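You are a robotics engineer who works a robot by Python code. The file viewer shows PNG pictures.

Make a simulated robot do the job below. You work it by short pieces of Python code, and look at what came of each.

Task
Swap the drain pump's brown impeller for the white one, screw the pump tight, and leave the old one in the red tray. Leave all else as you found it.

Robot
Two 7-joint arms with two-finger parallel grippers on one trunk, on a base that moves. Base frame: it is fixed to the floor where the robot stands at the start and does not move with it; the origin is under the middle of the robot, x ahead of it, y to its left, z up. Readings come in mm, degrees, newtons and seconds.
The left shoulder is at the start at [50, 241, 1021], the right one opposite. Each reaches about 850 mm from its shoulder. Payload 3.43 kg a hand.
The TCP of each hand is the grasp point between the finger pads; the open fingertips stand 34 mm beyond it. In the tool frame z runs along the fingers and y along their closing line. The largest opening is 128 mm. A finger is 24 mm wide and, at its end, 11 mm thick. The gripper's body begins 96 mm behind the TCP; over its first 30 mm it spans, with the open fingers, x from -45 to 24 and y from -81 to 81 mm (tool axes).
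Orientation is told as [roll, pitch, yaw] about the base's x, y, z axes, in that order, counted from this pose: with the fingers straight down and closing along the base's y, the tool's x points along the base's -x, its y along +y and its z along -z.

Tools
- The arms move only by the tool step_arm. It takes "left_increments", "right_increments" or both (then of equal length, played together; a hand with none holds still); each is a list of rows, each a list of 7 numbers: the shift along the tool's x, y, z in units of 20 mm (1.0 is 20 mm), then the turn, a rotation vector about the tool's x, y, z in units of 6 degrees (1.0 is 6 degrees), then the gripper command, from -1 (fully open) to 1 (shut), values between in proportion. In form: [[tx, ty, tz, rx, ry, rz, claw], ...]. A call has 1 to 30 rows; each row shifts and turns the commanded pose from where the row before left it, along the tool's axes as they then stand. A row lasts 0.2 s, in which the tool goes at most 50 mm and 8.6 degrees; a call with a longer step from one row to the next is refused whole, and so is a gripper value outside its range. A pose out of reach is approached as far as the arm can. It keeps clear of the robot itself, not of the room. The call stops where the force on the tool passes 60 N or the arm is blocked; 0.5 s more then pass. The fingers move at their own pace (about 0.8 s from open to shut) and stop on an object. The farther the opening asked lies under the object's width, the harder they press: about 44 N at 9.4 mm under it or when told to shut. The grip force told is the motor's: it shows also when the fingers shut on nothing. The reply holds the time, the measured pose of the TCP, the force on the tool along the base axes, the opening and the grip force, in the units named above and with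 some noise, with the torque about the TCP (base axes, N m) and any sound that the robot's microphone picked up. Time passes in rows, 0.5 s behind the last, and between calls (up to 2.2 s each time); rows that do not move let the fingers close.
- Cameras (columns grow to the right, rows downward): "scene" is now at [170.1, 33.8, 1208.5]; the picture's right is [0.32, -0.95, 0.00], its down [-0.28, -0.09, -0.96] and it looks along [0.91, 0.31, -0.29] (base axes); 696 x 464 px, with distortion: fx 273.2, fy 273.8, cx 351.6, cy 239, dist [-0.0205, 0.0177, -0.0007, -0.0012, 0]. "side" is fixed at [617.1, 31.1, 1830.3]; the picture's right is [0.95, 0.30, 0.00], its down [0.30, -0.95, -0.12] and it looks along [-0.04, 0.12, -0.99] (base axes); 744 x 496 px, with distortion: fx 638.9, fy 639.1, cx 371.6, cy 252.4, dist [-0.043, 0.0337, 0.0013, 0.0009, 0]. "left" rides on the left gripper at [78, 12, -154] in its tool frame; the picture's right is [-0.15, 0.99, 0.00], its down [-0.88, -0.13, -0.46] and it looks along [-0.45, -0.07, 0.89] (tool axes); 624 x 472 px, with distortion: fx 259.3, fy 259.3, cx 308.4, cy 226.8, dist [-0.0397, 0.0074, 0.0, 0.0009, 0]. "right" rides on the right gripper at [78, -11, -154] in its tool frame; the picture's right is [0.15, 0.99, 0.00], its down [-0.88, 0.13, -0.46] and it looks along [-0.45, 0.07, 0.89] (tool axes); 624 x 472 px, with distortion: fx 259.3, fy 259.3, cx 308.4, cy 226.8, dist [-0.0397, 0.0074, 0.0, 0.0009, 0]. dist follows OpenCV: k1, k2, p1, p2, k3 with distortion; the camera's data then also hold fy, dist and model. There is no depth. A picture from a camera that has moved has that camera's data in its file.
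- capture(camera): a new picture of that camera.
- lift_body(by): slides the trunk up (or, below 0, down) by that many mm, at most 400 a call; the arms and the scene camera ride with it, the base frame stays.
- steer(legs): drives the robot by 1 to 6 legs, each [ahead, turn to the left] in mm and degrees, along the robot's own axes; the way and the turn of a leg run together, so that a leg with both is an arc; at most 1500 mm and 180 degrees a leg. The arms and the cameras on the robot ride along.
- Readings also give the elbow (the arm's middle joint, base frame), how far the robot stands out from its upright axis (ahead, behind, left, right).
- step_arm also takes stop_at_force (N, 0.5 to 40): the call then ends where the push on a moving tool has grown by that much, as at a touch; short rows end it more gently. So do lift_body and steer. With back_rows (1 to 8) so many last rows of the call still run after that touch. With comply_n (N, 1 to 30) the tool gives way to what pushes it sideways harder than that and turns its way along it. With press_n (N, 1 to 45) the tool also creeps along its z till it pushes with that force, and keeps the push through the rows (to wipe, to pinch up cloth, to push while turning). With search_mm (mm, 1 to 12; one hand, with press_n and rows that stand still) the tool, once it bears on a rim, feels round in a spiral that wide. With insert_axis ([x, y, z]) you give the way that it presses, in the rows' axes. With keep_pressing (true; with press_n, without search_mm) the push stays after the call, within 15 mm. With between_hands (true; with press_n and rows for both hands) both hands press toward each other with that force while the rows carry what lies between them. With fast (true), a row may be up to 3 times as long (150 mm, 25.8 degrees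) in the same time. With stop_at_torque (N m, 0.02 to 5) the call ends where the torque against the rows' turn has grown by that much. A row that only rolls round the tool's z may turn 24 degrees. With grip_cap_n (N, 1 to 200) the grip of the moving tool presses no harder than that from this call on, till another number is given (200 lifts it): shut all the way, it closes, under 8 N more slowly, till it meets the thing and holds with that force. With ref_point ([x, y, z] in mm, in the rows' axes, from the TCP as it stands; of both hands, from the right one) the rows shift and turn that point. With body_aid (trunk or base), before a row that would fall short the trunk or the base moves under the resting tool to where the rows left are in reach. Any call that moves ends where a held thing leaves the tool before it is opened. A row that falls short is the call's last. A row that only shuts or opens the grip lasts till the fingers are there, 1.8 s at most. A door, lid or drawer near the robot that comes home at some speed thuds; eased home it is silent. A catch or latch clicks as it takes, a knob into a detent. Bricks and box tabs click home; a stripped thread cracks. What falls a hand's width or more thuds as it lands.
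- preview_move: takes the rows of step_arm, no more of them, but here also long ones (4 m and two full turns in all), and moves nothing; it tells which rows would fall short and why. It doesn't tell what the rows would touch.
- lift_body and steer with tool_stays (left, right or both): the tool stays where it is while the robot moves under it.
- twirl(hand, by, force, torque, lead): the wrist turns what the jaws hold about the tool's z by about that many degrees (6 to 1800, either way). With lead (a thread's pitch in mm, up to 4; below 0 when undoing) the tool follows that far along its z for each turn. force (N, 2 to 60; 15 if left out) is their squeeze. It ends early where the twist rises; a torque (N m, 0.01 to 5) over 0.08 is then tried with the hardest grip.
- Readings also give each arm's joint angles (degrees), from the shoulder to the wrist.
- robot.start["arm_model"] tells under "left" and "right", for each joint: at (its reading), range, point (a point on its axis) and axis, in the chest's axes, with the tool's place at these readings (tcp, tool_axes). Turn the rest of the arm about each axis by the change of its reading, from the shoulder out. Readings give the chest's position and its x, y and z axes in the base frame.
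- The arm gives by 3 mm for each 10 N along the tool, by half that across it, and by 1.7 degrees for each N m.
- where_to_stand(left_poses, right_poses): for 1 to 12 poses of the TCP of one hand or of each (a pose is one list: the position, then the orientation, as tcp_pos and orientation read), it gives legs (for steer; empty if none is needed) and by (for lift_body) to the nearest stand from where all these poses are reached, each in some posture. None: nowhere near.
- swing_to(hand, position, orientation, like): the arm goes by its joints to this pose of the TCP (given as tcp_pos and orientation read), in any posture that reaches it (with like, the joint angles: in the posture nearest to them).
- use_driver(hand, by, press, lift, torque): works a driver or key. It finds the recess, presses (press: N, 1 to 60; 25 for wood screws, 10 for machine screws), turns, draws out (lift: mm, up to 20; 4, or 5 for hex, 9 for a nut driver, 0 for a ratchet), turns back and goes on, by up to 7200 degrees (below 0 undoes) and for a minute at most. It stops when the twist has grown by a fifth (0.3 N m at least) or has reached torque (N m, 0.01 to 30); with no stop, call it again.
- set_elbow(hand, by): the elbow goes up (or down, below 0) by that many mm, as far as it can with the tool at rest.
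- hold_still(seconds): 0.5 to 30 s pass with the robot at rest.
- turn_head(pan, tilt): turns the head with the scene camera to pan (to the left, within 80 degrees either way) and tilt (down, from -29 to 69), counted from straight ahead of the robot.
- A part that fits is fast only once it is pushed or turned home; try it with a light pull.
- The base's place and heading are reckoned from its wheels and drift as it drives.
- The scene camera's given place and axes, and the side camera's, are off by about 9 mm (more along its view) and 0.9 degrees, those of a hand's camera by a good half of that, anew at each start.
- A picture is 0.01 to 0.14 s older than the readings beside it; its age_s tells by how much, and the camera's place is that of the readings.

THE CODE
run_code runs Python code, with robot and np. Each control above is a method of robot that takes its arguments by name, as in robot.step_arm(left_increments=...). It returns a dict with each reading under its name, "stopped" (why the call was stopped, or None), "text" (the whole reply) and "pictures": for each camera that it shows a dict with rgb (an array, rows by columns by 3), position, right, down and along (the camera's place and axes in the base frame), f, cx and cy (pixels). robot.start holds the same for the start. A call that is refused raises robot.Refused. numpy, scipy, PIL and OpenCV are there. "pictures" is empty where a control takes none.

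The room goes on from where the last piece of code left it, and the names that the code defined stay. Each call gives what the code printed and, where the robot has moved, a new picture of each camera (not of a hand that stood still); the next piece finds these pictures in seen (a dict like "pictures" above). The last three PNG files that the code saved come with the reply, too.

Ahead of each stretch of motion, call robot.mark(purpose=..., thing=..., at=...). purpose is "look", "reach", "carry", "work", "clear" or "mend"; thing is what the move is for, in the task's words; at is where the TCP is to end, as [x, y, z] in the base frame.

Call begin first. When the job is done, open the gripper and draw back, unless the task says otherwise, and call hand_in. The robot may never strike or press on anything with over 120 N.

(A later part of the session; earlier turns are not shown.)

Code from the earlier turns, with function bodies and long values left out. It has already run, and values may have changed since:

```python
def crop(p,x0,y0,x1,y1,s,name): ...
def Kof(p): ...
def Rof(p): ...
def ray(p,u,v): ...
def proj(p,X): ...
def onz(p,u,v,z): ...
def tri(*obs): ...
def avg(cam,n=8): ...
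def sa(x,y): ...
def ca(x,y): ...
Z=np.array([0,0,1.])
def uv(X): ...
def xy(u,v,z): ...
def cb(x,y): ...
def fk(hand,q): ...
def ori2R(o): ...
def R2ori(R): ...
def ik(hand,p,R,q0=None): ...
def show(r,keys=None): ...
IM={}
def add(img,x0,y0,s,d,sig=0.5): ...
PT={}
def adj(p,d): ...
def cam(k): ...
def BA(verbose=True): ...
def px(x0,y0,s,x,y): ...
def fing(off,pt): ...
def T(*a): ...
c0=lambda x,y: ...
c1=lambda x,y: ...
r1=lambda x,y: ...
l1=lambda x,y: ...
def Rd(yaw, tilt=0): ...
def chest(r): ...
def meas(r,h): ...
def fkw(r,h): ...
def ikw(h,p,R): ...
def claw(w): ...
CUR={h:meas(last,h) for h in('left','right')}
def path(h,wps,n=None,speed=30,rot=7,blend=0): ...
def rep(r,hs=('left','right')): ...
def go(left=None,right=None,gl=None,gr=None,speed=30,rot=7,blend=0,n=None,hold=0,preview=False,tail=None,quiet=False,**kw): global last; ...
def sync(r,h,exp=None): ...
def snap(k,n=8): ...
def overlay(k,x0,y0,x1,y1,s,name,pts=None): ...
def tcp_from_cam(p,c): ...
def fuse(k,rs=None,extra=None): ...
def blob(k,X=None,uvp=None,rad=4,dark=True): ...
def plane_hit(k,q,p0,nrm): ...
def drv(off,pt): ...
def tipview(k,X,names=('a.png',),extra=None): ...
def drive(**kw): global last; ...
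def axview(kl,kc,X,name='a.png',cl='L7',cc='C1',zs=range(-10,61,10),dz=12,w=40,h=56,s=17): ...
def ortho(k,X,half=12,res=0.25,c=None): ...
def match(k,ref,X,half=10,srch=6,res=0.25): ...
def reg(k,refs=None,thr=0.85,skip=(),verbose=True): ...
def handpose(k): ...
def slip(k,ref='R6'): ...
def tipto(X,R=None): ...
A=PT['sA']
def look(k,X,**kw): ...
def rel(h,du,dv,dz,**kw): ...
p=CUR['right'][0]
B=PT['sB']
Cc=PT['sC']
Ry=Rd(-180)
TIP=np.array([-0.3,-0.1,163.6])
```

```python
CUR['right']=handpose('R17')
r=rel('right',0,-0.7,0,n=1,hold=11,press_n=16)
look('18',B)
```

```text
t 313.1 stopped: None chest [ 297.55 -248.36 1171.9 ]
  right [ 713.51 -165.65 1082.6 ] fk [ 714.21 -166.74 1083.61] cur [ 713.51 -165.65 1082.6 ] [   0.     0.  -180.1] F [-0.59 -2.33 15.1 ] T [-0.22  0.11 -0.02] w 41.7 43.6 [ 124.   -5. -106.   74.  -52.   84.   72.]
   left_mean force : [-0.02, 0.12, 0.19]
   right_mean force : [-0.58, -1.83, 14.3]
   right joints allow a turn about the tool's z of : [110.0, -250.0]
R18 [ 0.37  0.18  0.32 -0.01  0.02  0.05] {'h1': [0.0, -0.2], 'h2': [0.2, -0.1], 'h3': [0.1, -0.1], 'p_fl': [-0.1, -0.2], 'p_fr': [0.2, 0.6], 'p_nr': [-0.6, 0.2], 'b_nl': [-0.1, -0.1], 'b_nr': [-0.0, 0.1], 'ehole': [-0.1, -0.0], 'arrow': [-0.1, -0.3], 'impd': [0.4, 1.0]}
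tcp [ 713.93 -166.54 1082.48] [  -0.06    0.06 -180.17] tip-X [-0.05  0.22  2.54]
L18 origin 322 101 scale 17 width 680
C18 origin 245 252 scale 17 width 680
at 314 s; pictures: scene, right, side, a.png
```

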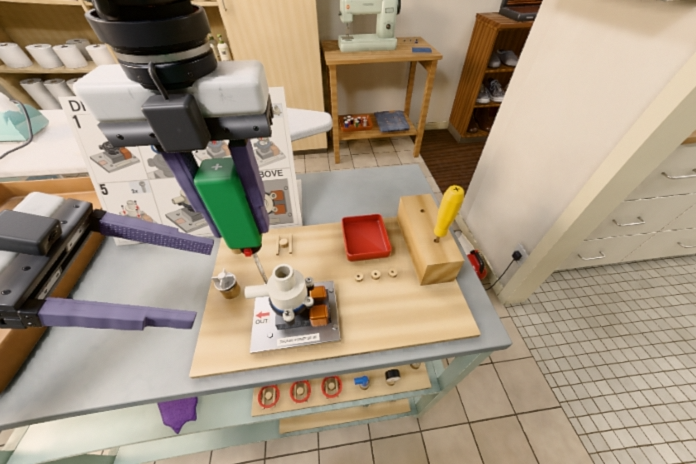

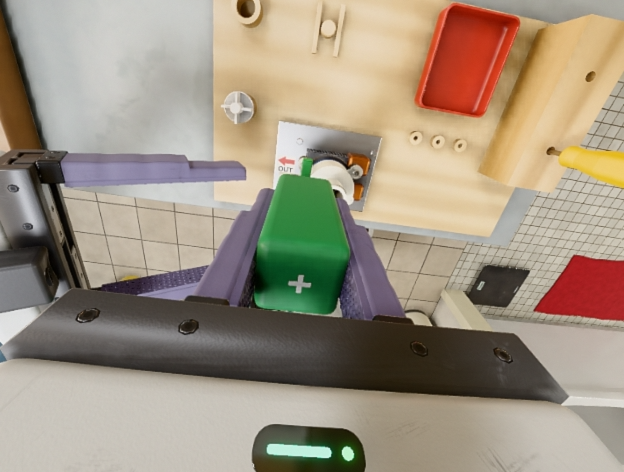

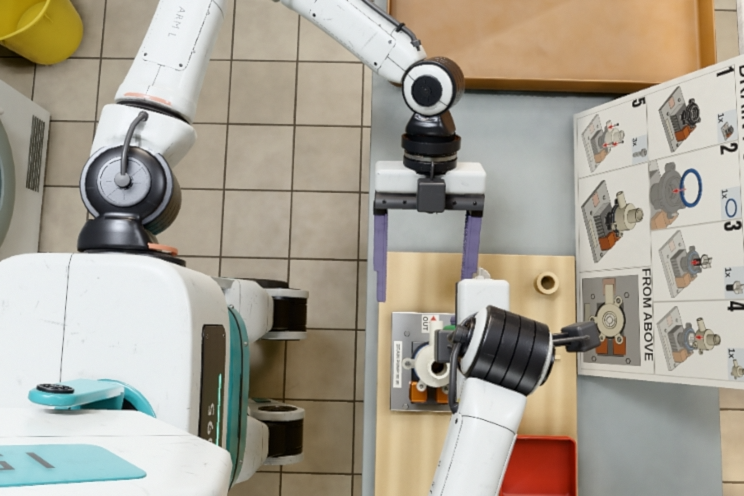

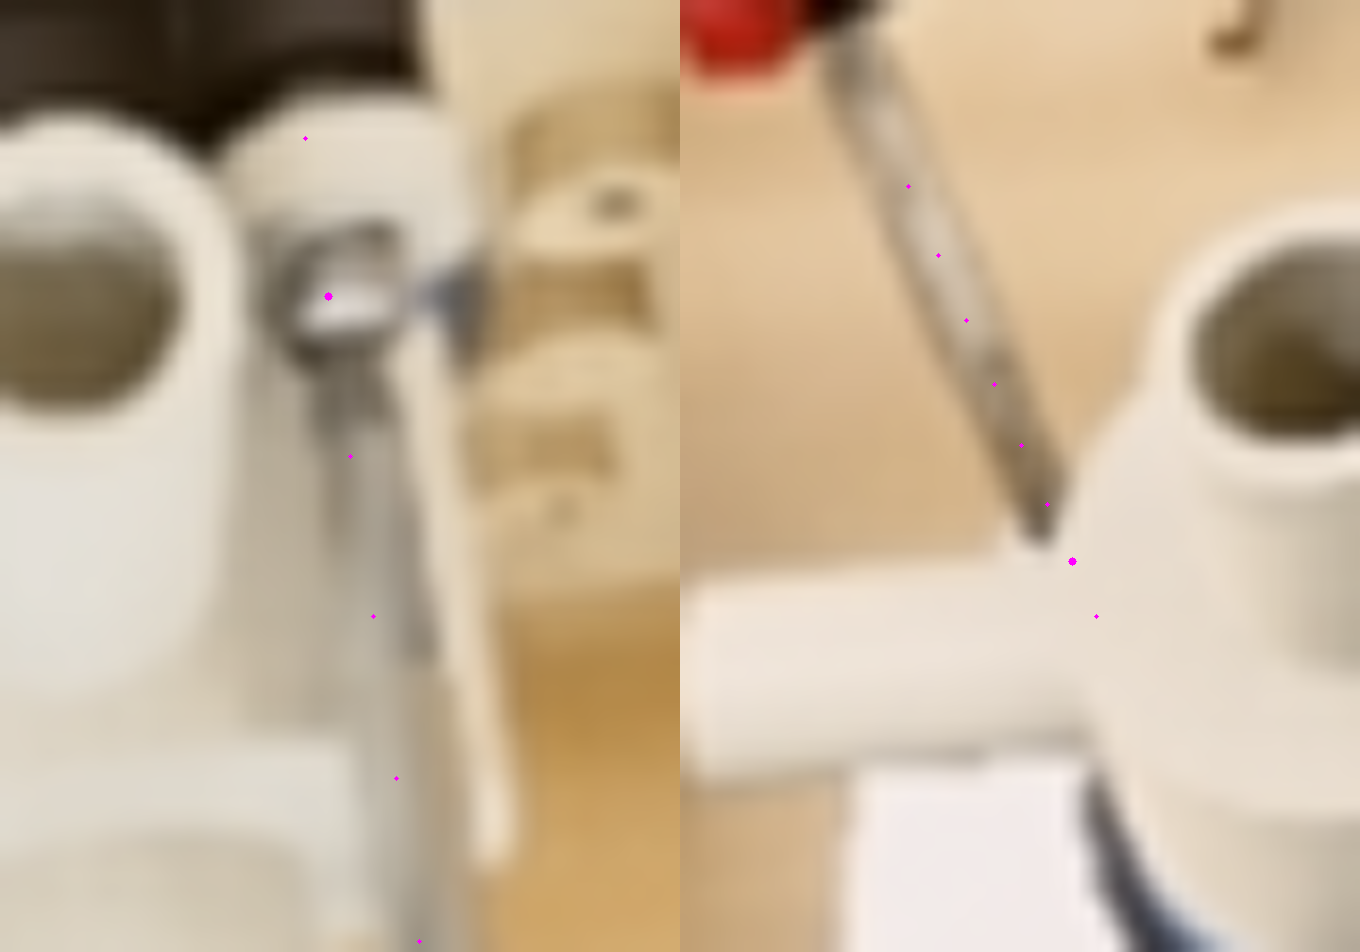

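```python
CUR['right']=handpose('R18')
r=rel('right',-0.2,-0.5,0,n=1,hold=3,press_n=14)
look('19',B)
```

```text
t 316.8 stopped: None chest [ 297.8  -248.22 1171.9 ]
  right [ 713.48 -165.43 1082.8 ] fk [ 714.92 -166.89 1083.52] cur [ 713.48 -165.43 1082.8 ] [  -0.1    0.1 -180.1] F [ 0.15 -0.88 10.9 ] T [-0.14  0.07 -0.02] w 41.7 43.6 [ 124.   -5. -106.   74.  -52.   84.   72.]
   left_mean force : [0.28, 0.12, 0.07]
   right_mean force : [-0.39, -0.66, 10.46]
   right joints allow a turn about the tool's z of : [110.0, -250.0]
R19 [ 0.45  0.4   0.44 -0.08  0.04  0.06] {'h1': [-0.1, -0.2], 'h2': [0.2, -0.0], 'h3': [0.0, -0.1], 'p_fl': [-0.1, -0.3], 'p_fr': [0.2, 0.6], 'p_nr': [-0.6, 0.2], 'b_nl': [-0.1, -0.1], 'b_nr': [0.1, 0.1], 'ehole': [-0.1, -0.1], 'arrow': [-0.1, -0.3], 'impd': [0.4, 1.0]}
tcp [ 713.74 -166.69 1082.59] [  -0.07    0.07 -180.15] tip-X [-0.23  0.11  2.65]
L19 origin 322 101 scale 17 width 680
C19 origin 245 252 scale 17 width 680
at 317 s; pictures: scene, side, a.png
```

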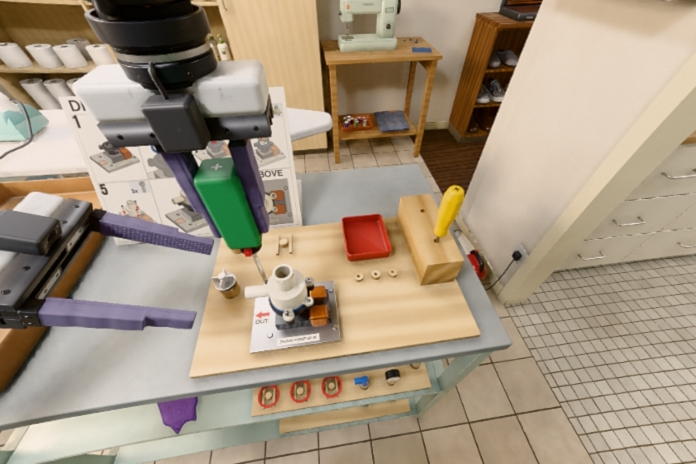

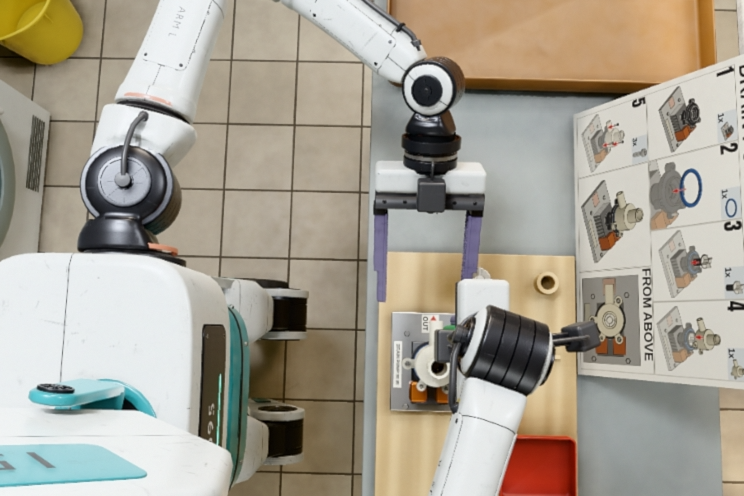

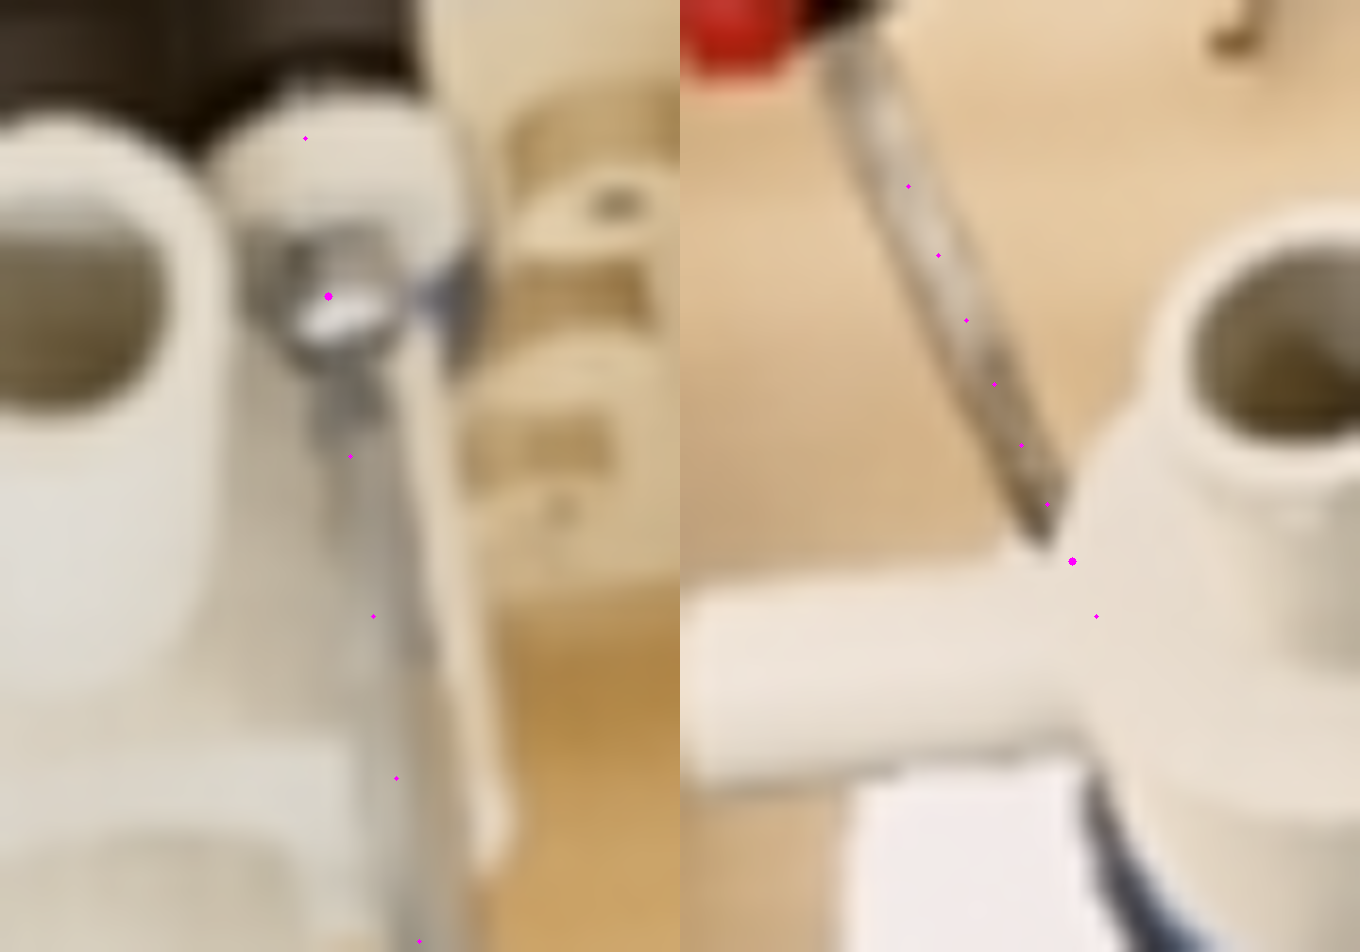

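```python
CUR['right']=handpose('R19')
robot.mark(purpose='clear',thing='far left pump screw',at=(CUR['right'][0]+11*Z).tolist())
p=CUR['right'][0]
r=go(right=[(p+xy(0.4,0,3),None),(p+xy(1.6,0,5),None),(p+xy(2.2,0,9),None),(p+xy(2.5,0,15),None)],speed=2.5)
look('20',B)
```

```text
t 319.3 stopped: None chest [ 298.53 -246.46 1171.5 ]
  right [ 716.75 -167.03 1090.3 ] fk [ 717.53 -165.39 1090.89] cur [ 716.75 -167.03 1090.3 ] [   0.    -0.1 -180. ] F [ 0.16 -0.15 -2.7 ] T [ 0.01 -0.01  0.01] w 41.7 44.3 [ 124.   -5. -105.   72.  -52.   85.   71.]
   right joints allow a turn about the tool's z of : [110.0, -250.0]
R20 [ 0.55 -0.08  0.3   0.02 -0.02  0.12] {'h1': [0.1, -0.1], 'h2': [0.1, -0.1], 'h3': [-0.0, 0.0], 'p_fl': [0.0, -0.4], 'p_fr': [0.2, 0.5], 'p_nr': [-0.7, 0.4], 'b_nl': [-0.2, -0.1], 'b_nr': [-0.1, 0.0], 'ehole': [-0.1, -0.1], 'arrow': [-0.0, -0.3], 'impd': [0.3, 0.7]}
tcp [ 717.42 -167.37 1090.26] [  -0.     -0.05 -180.03] tip-X [ 3.12 -0.76 10.32]
L20 origin 322 101 scale 17 width 680
C20 origin 245 252 scale 17 width 680
at 319 s; pictures: scene, right, side, a.png
```

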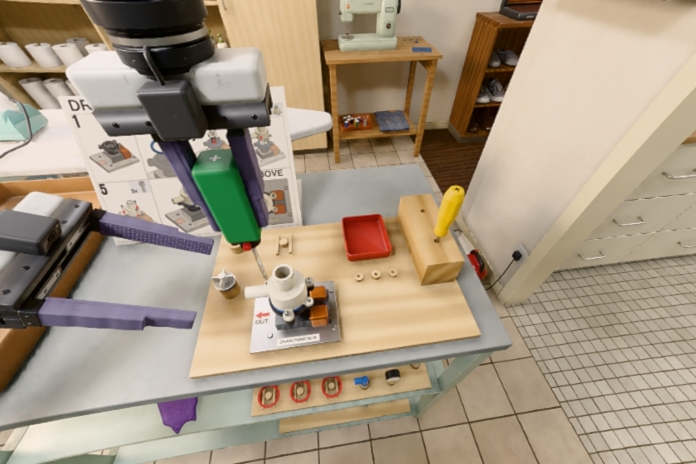

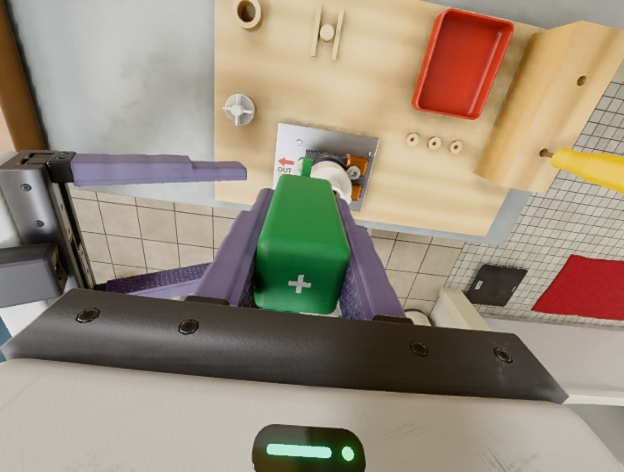

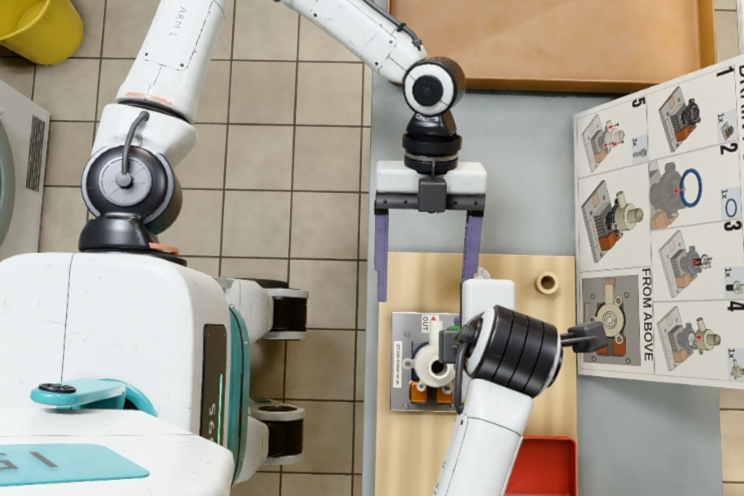

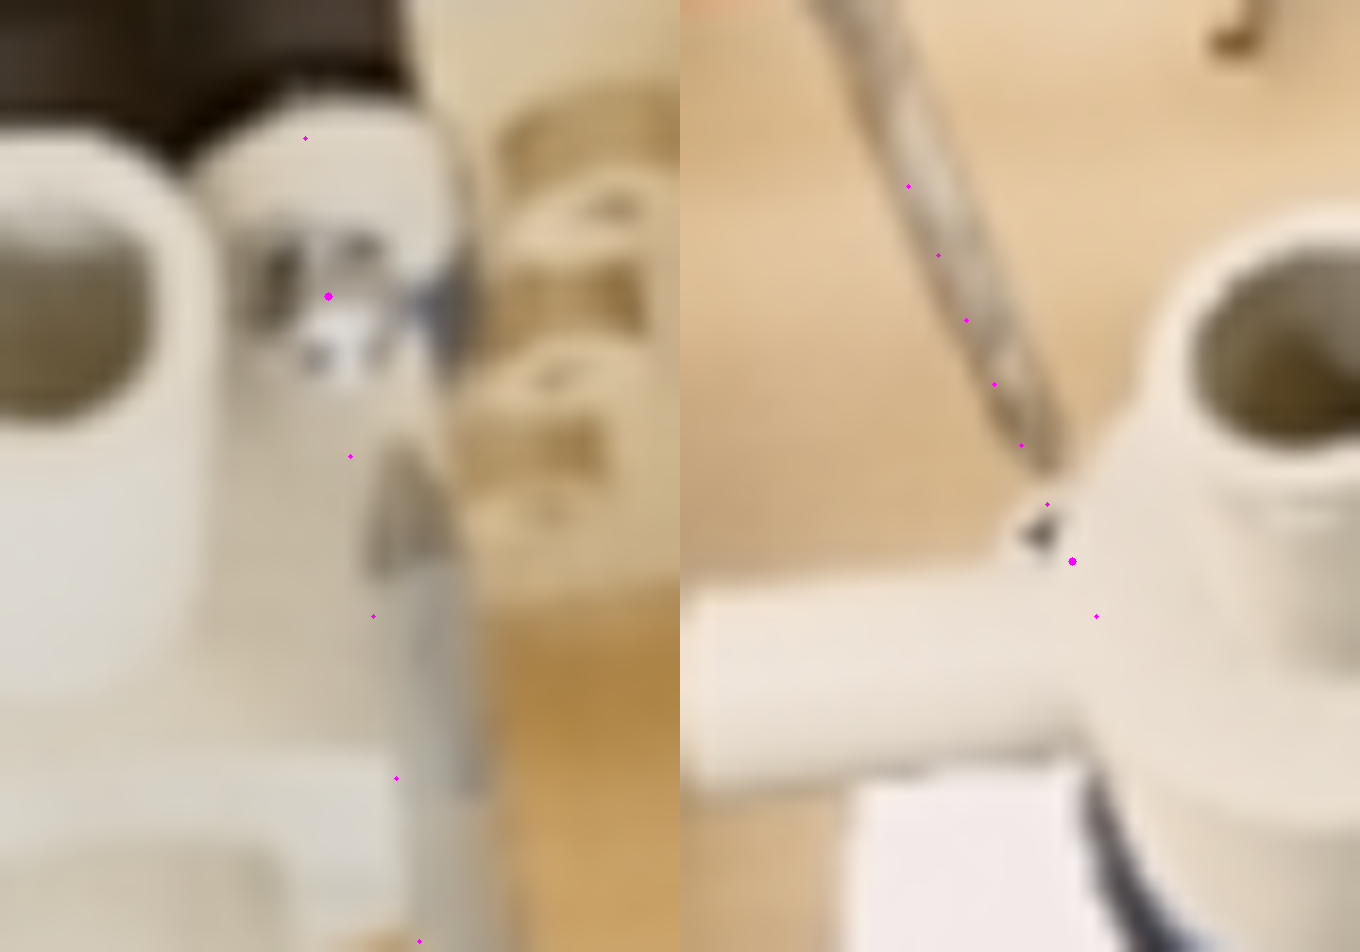

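```python
CUR['right']=handpose('R20')
robot.mark(purpose='reach',thing='far right pump screw',at=tipto(Cc+4*Z,Ry)[0].tolist())
r=go(right=[tipto(xy(734,-180,932),Ry),tipto(xy(738,-203,934),Ry),tipto(xy(728,-226,932),Ry),tipto(Cc+11*Z,Ry),tipto(Cc+4*Z,Ry)],speed=9,blend=1)
look('21',Cc); slip('R21')
```

```text
t 322.1 stopped: None chest [ 298.53 -246.46 1171.5 ]
  right [ 712.49 -231.39 1083.3 ] fk [ 714.36 -230.94 1084.9 ] cur [ 713.2  -232.09 1083.61] [   0.    0. -180.] F [-0.72 -0.31 -3.3 ] T [ 0.    0.04 -0.02] w 41.7 44.0 [ 125.    7. -106.   86.  -54.   83.   72.]
   right joints allow a turn about the tool's z of : [130.0, -250.0]
R21 [ 0.56  0.79 -0.18 -0.05  0.07  0.06] {'h1': [-0.1, -0.0], 'h2': [0.3, -0.0], 'h3': [0.2, -0.1], 'p_fl': [-0.3, -0.3], 'p_fr': [0.1, 0.7], 'p_nl': [0.1, -0.2], 'b_nl': [-0.1, -0.0], 'b_nr': [0.1, 0.1], 'ehole': [-0.2, 0.1], 'arrow': [0.8, -0.3], 'impd': [-0.3, 1.2]}
tcp [ 712.89 -232.15 1084.24] [  -0.01    0.03 -180.  ] tip-X [-0.52  0.26  4.5 ]
L21 origin 319 122 scale 17 width 680
C21 origin 287 247 scale 17 width 680
slip px [[0.11, -0.97], [-0.49, 0.24], [-0.01, -0.79]]
at 322 s; pictures: scene, right, side, a.png
```

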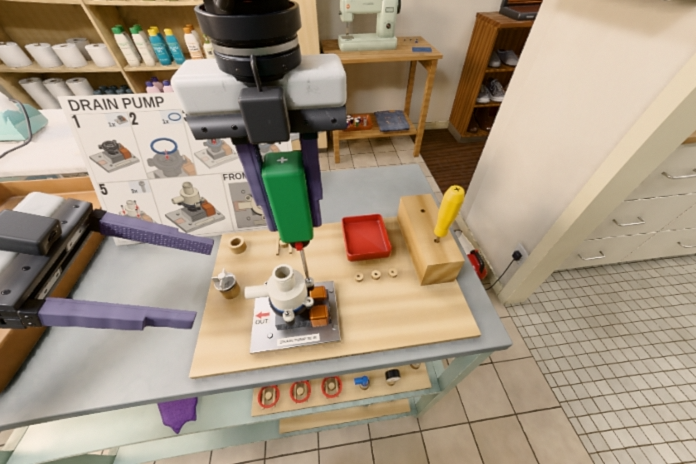

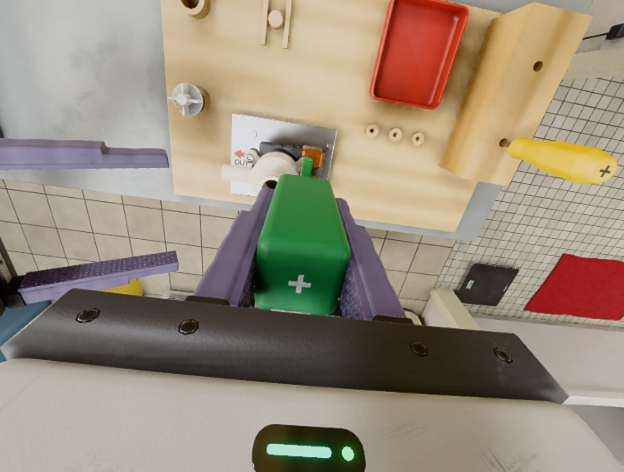

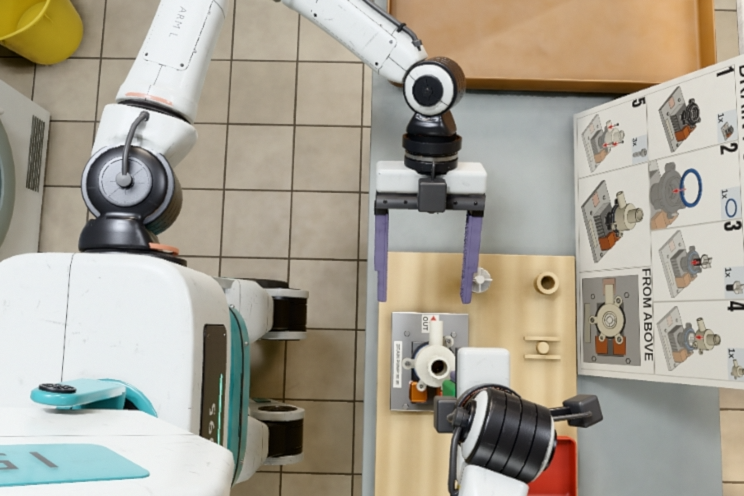

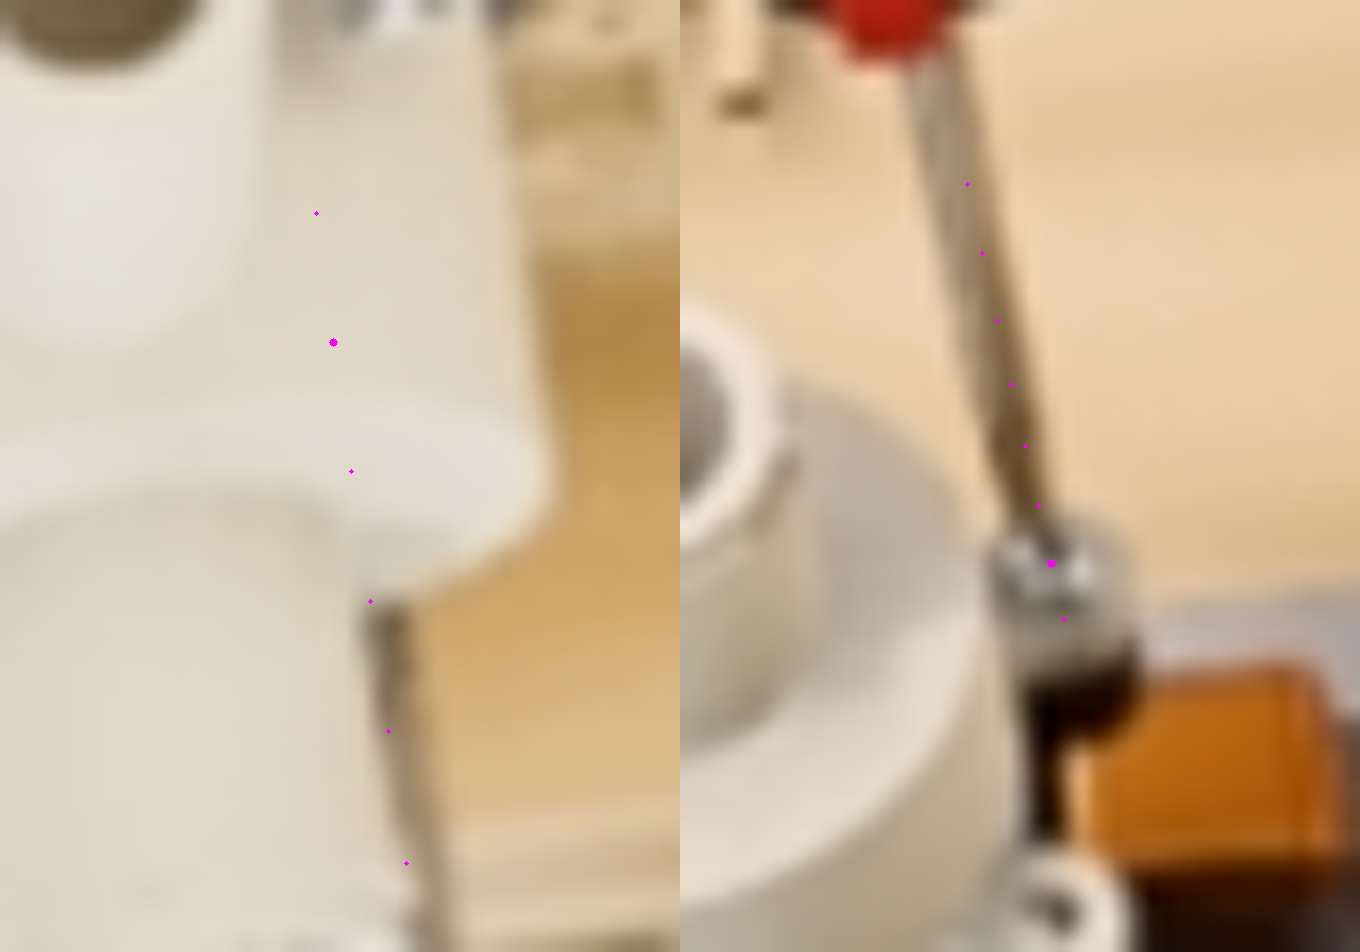

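```python
CUR['right']=handpose('R21')
robot.mark(purpose='work',thing='far right pump screw',at=tipto(Cc+2.5*Z)[0].tolist())
p=CUR['right'][0]
r=go(right=[(p+xy(0,-0.7,-2),None),(p+xy(0,-0.7,-8.5),None)],speed=1.5,hold=3,stop_at_force=4)
p,R=look('22',Cc,name='b.png'); e=uv(p+R@TIP-Cc); CUR['right']=(p,R)
if e[2]<-0.6 and np.hypot(*e[:2])<1.2:
    r=rel('right',0,-0.7,0,n=1,hold=14,press_n=15)
    look('23',Cc)
```

```text
t 324.0 stopped: stopped in row 7 (right hand): the force on the tool changed by as much as was asked; the commanded pose now lies on the row's line, as far along as the tool got chest [ 298.41 -246.53 1171.4 ]
  right [ 712.5  -232.75 1078.5 ] fk [ 713.91 -231.25 1079.08] cur [ 712.5  -232.75 1078.5 ] [   0.    -0.1 -180. ] F [-0.57  0.17 -2.5 ] T [0.07 0.08 0.  ] w 41.7 44.5 [ 125.    7. -107.   86.  -54.   82.   72.]
   right joints allow a turn about the tool's z of : [130.0, -250.0]
   stopped in row 7 (right hand) : the force on the tool changed by as much as was asked; the commanded pose now lies on the row's line, as far along as the tool got
R22 [ 0.57  0.55 -0.58 -0.04  0.07  0.  ] {'h1': [0.2, -0.1], 'h2': [0.3, -0.1], 'h3': [0.1, -0.1], 'p_fl': [0.1, -0.2], 'p_fr': [0.0, 0.7], 'p_nl': [-0.1, -0.1], 'b_nl': [-0.2, -0.1], 'b_nr': [0.1, 0.1], 'ehole': [-0.2, -0.0], 'impd': [-0.1, 0.7]}
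tcp [ 713.36 -232.56 1079.23] [  -0.01   -0.11 -179.96] tip-X [-0.46 -0.13 -0.51]
L22 origin 319 122 scale 17 width 680
C22 origin 287 247 scale 17 width 680
at 324 s; pictures: scene, right, side, b.png
```

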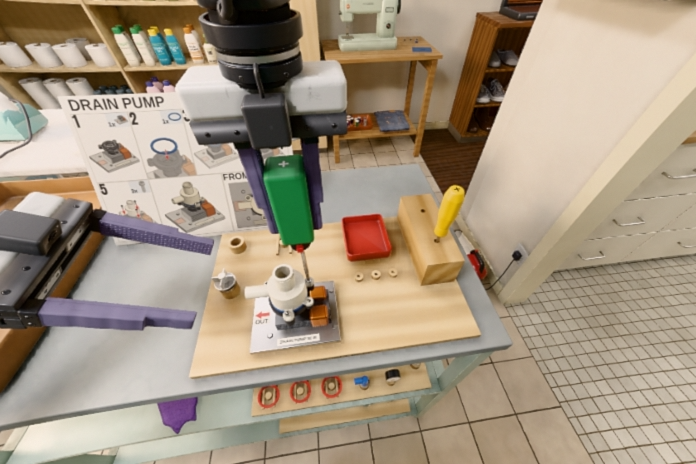

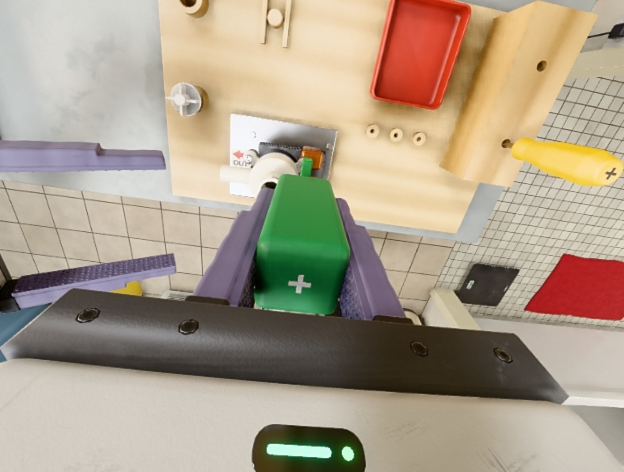

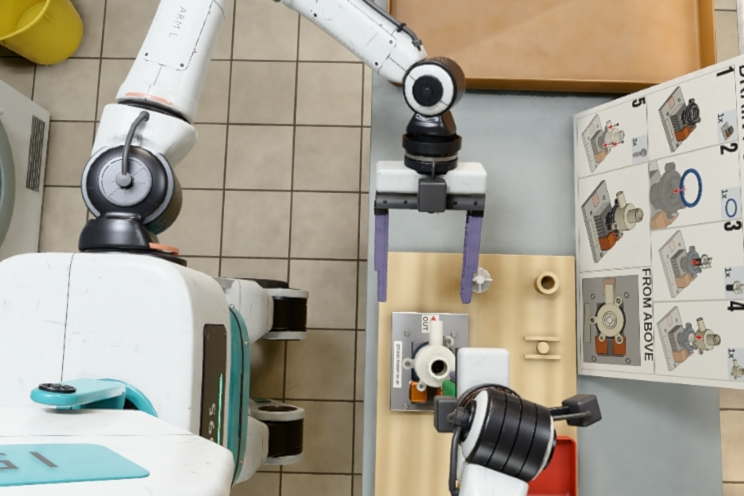

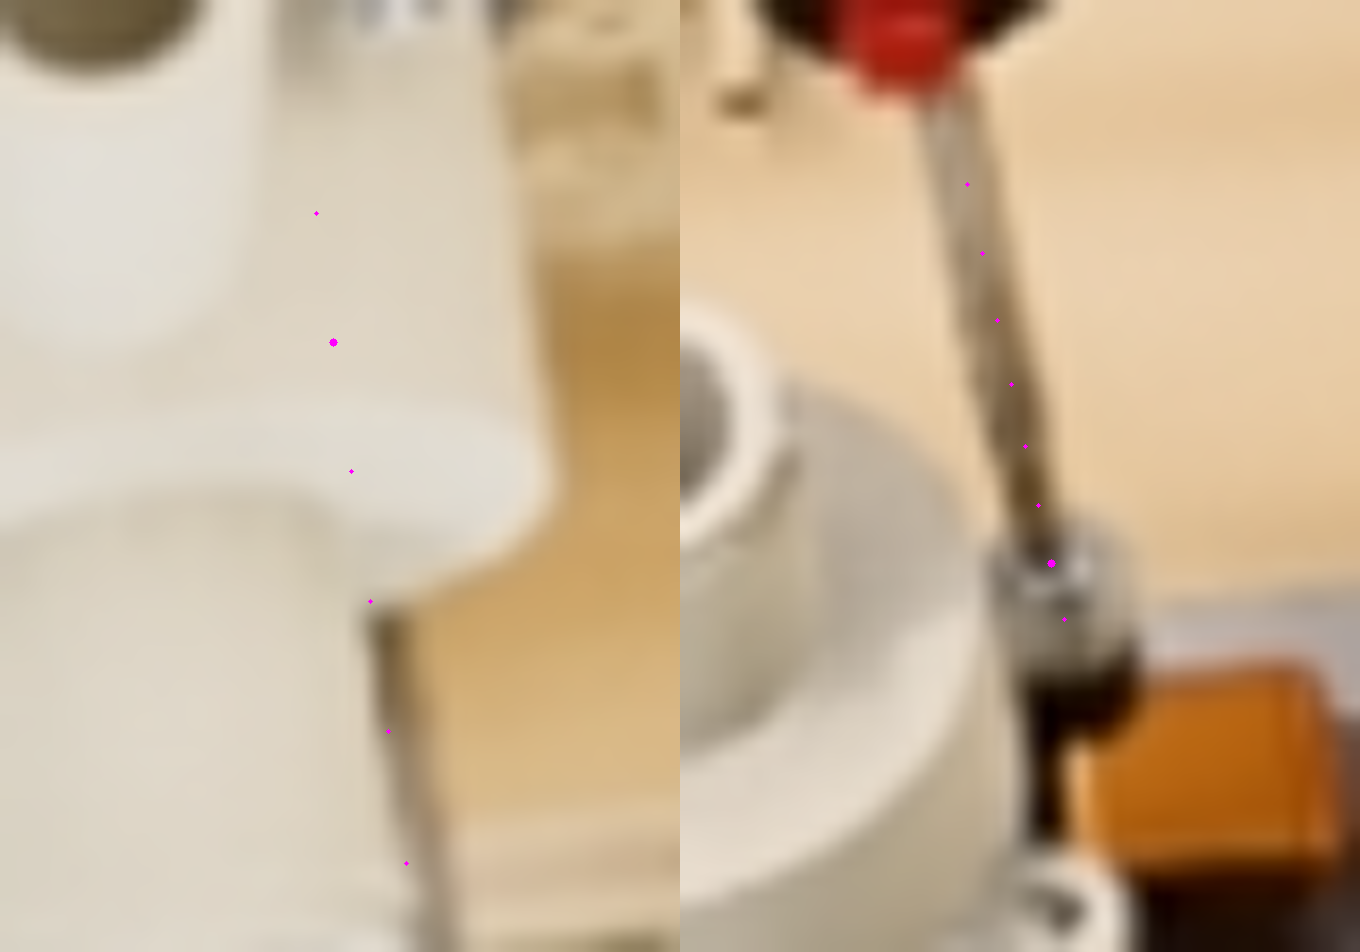

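```python
r=rel('right',-0.7,0,0,n=1,hold=14,press_n=15)
look('23',Cc)
```

```text
t 327.2 stopped: None chest [ 296.7  -248.42 1169.8 ]
  right [ 712.62 -231.64 1081.7 ] fk [ 712.02 -232.4  1080.07] cur [ 712.62 -231.64 1081.7 ] [  -0.1    0.  -180.1] F [ 0.58 -1.22  9.8 ] T [-0.17  0.04  0.02] w 41.7 43.9 [ 125.    7. -106.   86.  -54.   82.   72.]
   left_mean force : [0.1, -0.04, -0.12]
   right_mean force : [-0.1, -1.1, 12.67]
   right joints allow a turn about the tool's z of : [130.0, -250.0]
R23 [ 0.26  0.12 -0.49  0.03  0.07  0.05] {'h1': [-0.1, -0.0], 'h2': [0.3, -0.1], 'h3': [0.1, -0.1], 'p_fl': [-0.1, -0.1], 'p_fr': [0.0, 0.6], 'p_nl': [0.1, -0.2], 'b_nl': [-0.2, -0.2], 'b_nr': [0.1, 0.2], 'ehole': [-0.1, 0.0], 'arrow': [0.8, -0.4], 'impd': [-0.2, 0.8]}
tcp [ 712.55 -232.67 1081.67] [   0.01    0.16 -180.08] tip-X [-0.49 -0.31  1.94]
L23 origin 319 122 scale 17 width 680
C23 origin 287 247 scale 17 width 680
at 328 s; pictures: scene, side, a.png
```

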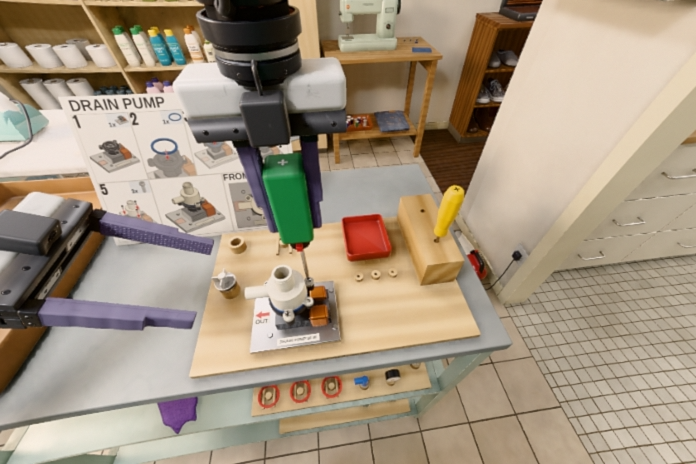

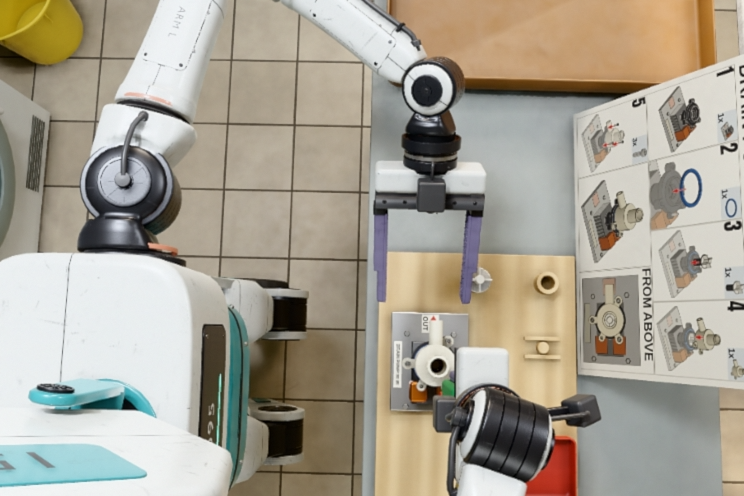

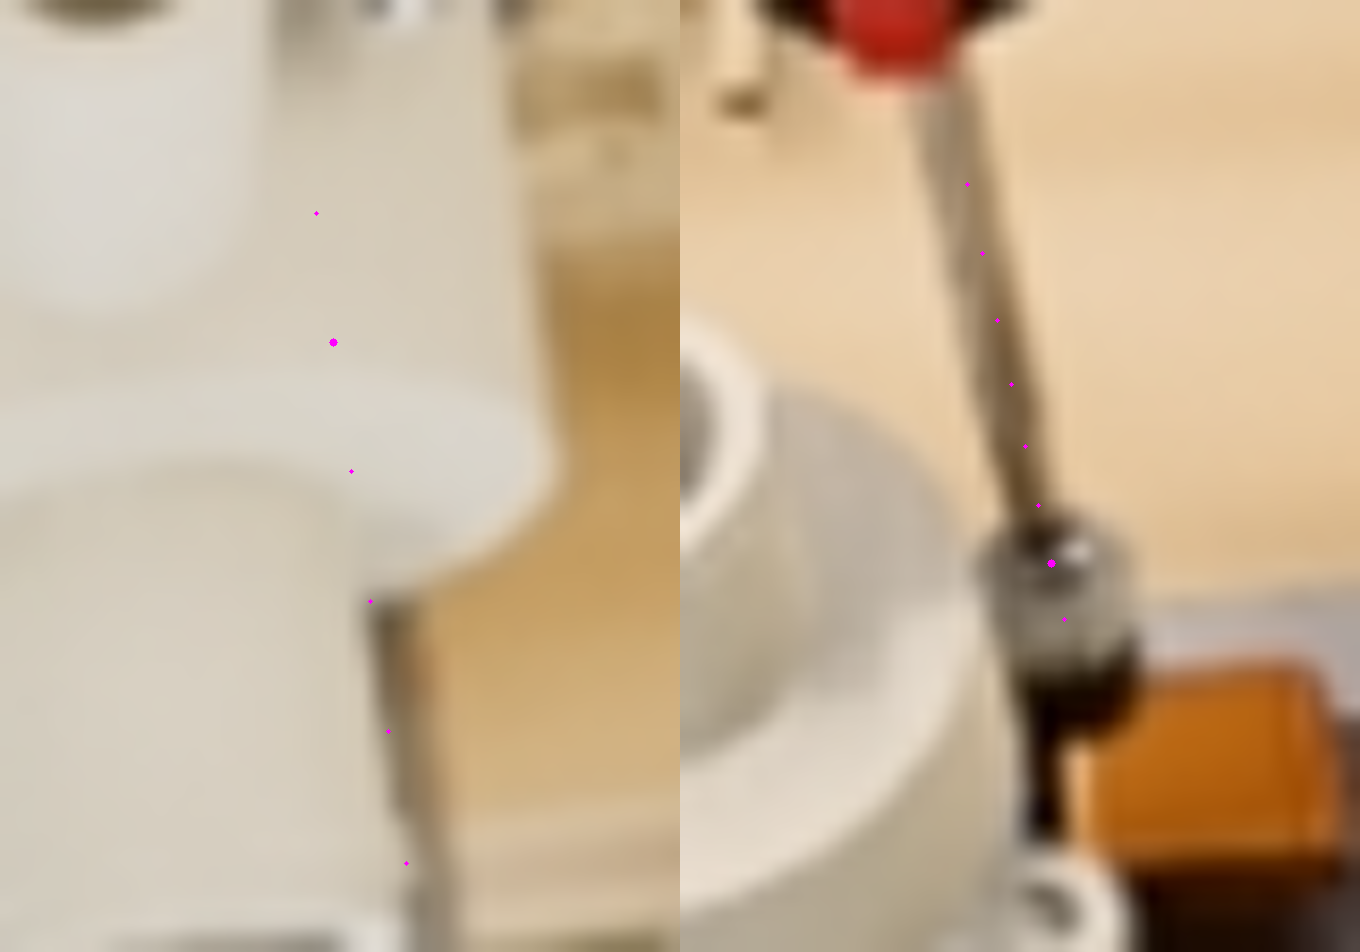

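```python
CUR['right']=handpose('R23')
r=rel('right',0,-0.5,0,n=1,hold=3,press_n=15)
look('24',Cc)
```

```text
t 330.9 stopped: None chest [ 296.72 -248.32 1169.8 ]
  right [ 713.07 -231.88 1082.4 ] fk [ 712.01 -232.9  1080.69] cur [ 713.07 -231.88 1082.4 ] [  -0.3    0.  -180. ] F [-0.68  0.52 12.1 ] T [-0.01  0.08  0.  ] w 41.7 43.6 [ 125.    7. -106.   87.  -54.   82.   72.]
   left_mean force : [0.09, 0.15, -0.45]
   right_mean force : [-0.44, -0.08, 11.01]
   right joints allow a turn about the tool's z of : [130.0, -250.0]
R24 [ 0.3   0.77 -0.61  0.01  0.05  0.12] {'h1': [0.2, -0.1], 'h2': [0.2, -0.1], 'h3': [0.2, 0.0], 'p_fl': [-0.3, -0.2], 'p_fr': [-0.0, 0.9], 'p_nl': [0.0, -0.3], 'b_nl': [-0.1, -0.2], 'b_nr': [0.0, 0.0], 'ehole': [-0.1, 0.1], 'impd': [-0.1, 0.7]}
tcp [ 712.72 -232.62 1082.17] [  -0.22    0.13 -180.06] tip-X [-0.39  0.39  2.44]
L24 origin 319 122 scale 17 width 680
C24 origin 287 247 scale 17 width 680
at 331 s; pictures: scene, side, a.png
```

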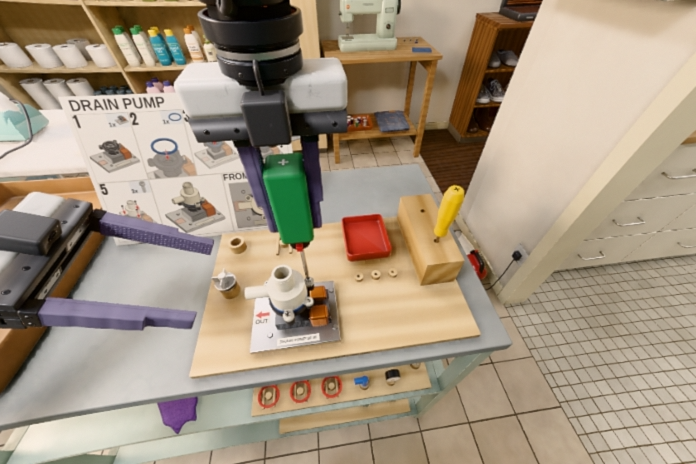

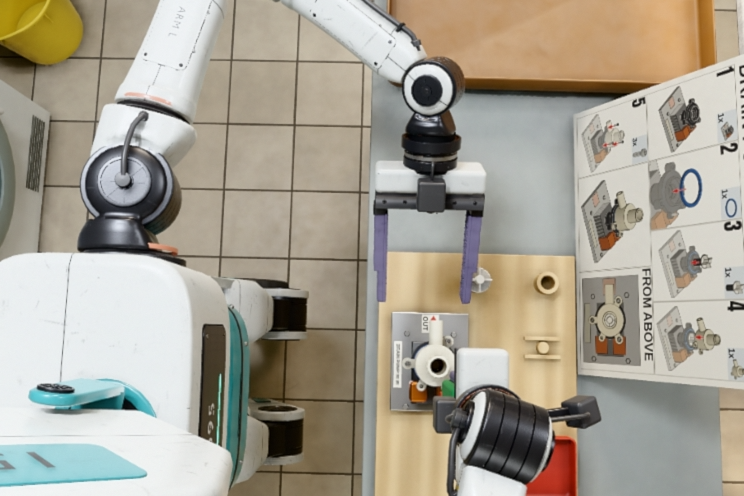

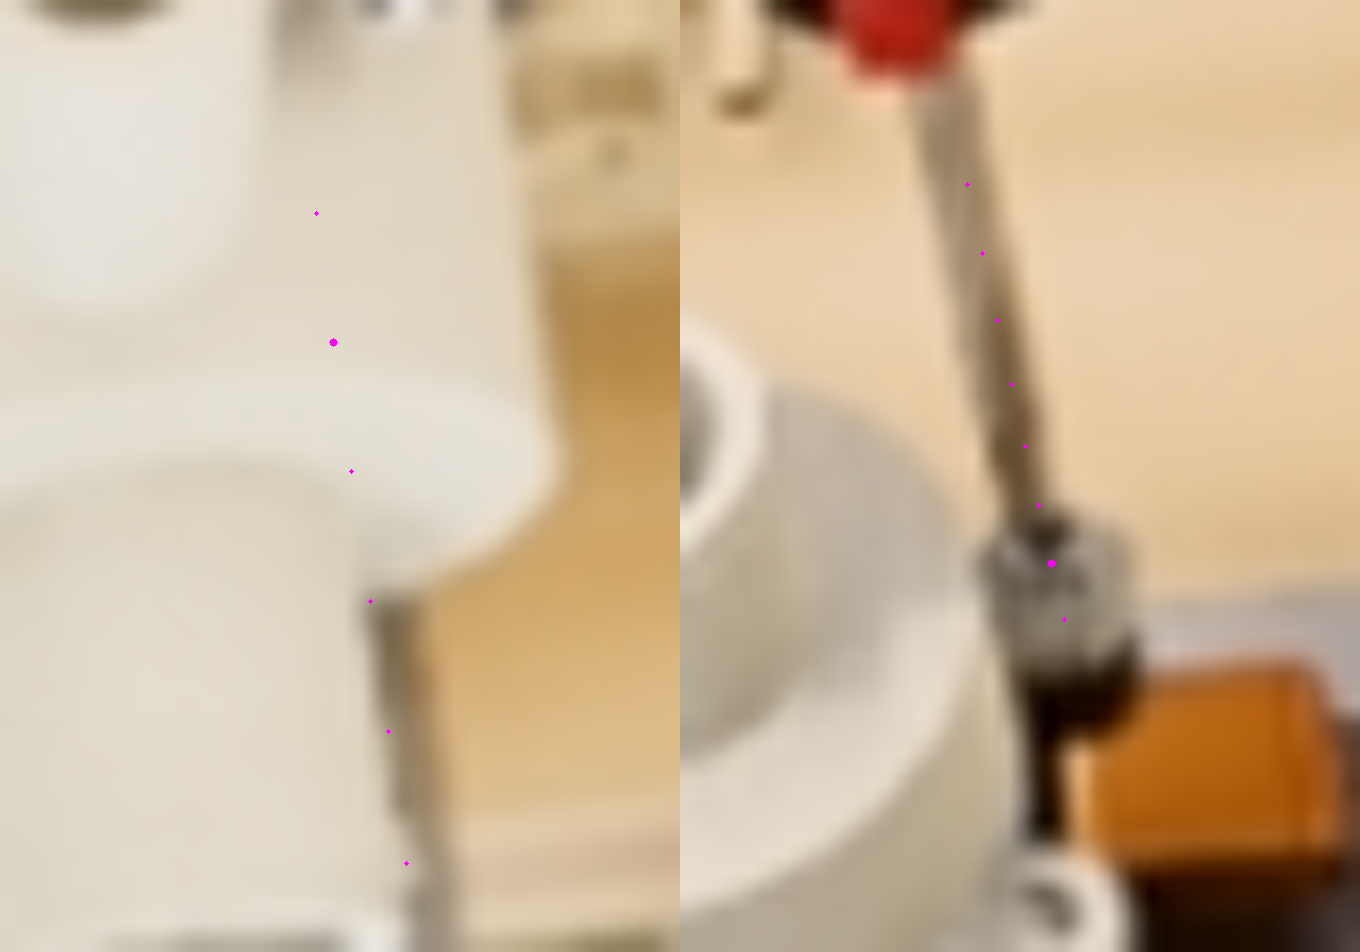

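```python
CUR['right']=handpose('R24')
robot.mark(purpose='clear',thing='far right pump screw',at=(CUR['right'][0]+9*Z).tolist())
p=CUR['right'][0]
r=go(right=[(p+xy(0.2,0,3),None),(p+xy(1.0,-0.3,5),None),(p+xy(1.5,-0.6,9),None),(p+xy(1.8,-0.8,15),None)],speed=2.5)
look('25',Cc)
crop(IM['L25'],270,85,390,195,8,'b.png')
```

```text
t 333.6 stopped: None chest [ 297.85 -248.03 1170.6 ]
  right [ 713.48 -233.67 1088.6 ] fk [ 714.87 -234.19 1089.45] cur [ 713.48 -233.67 1088.6 ] [  -0.1    0.  -180. ] F [-0.26  0.18 -2.8 ] T [0. 0. 0.] w 41.7 43.8 [ 126.    7. -106.   86.  -54.   84.   71.]
   right joints allow a turn about the tool's z of : [130.0, -250.0]
R25 [ 0.25 -0.02 -0.61 -0.01  0.06  0.05] {'h1': [0.1, -0.1], 'h2': [0.1, 0.0], 'h3': [0.2, -0.1], 'p_fl': [0.0, -0.0], 'p_fr': [-0.1, 1.5], 'p_nl': [-0.3, -0.2], 'b_nl': [-0.1, -0.0], 'b_nr': [0.2, 0.1], 'ehole': [-0.2, -0.0], 'arrow': [0.9, -0.3], 'impd': [-0.3, 0.2]}
tcp [ 714.57 -234.25 1089.67] [   0.01    0.02 -180.  ] tip-X [ 1.12 -1.88  9.93]
L25 origin 319 122 scale 17 width 680
C25 origin 287 247 scale 17 width 680
at 334 s; pictures: scene, right, side, a.png, b.png
```

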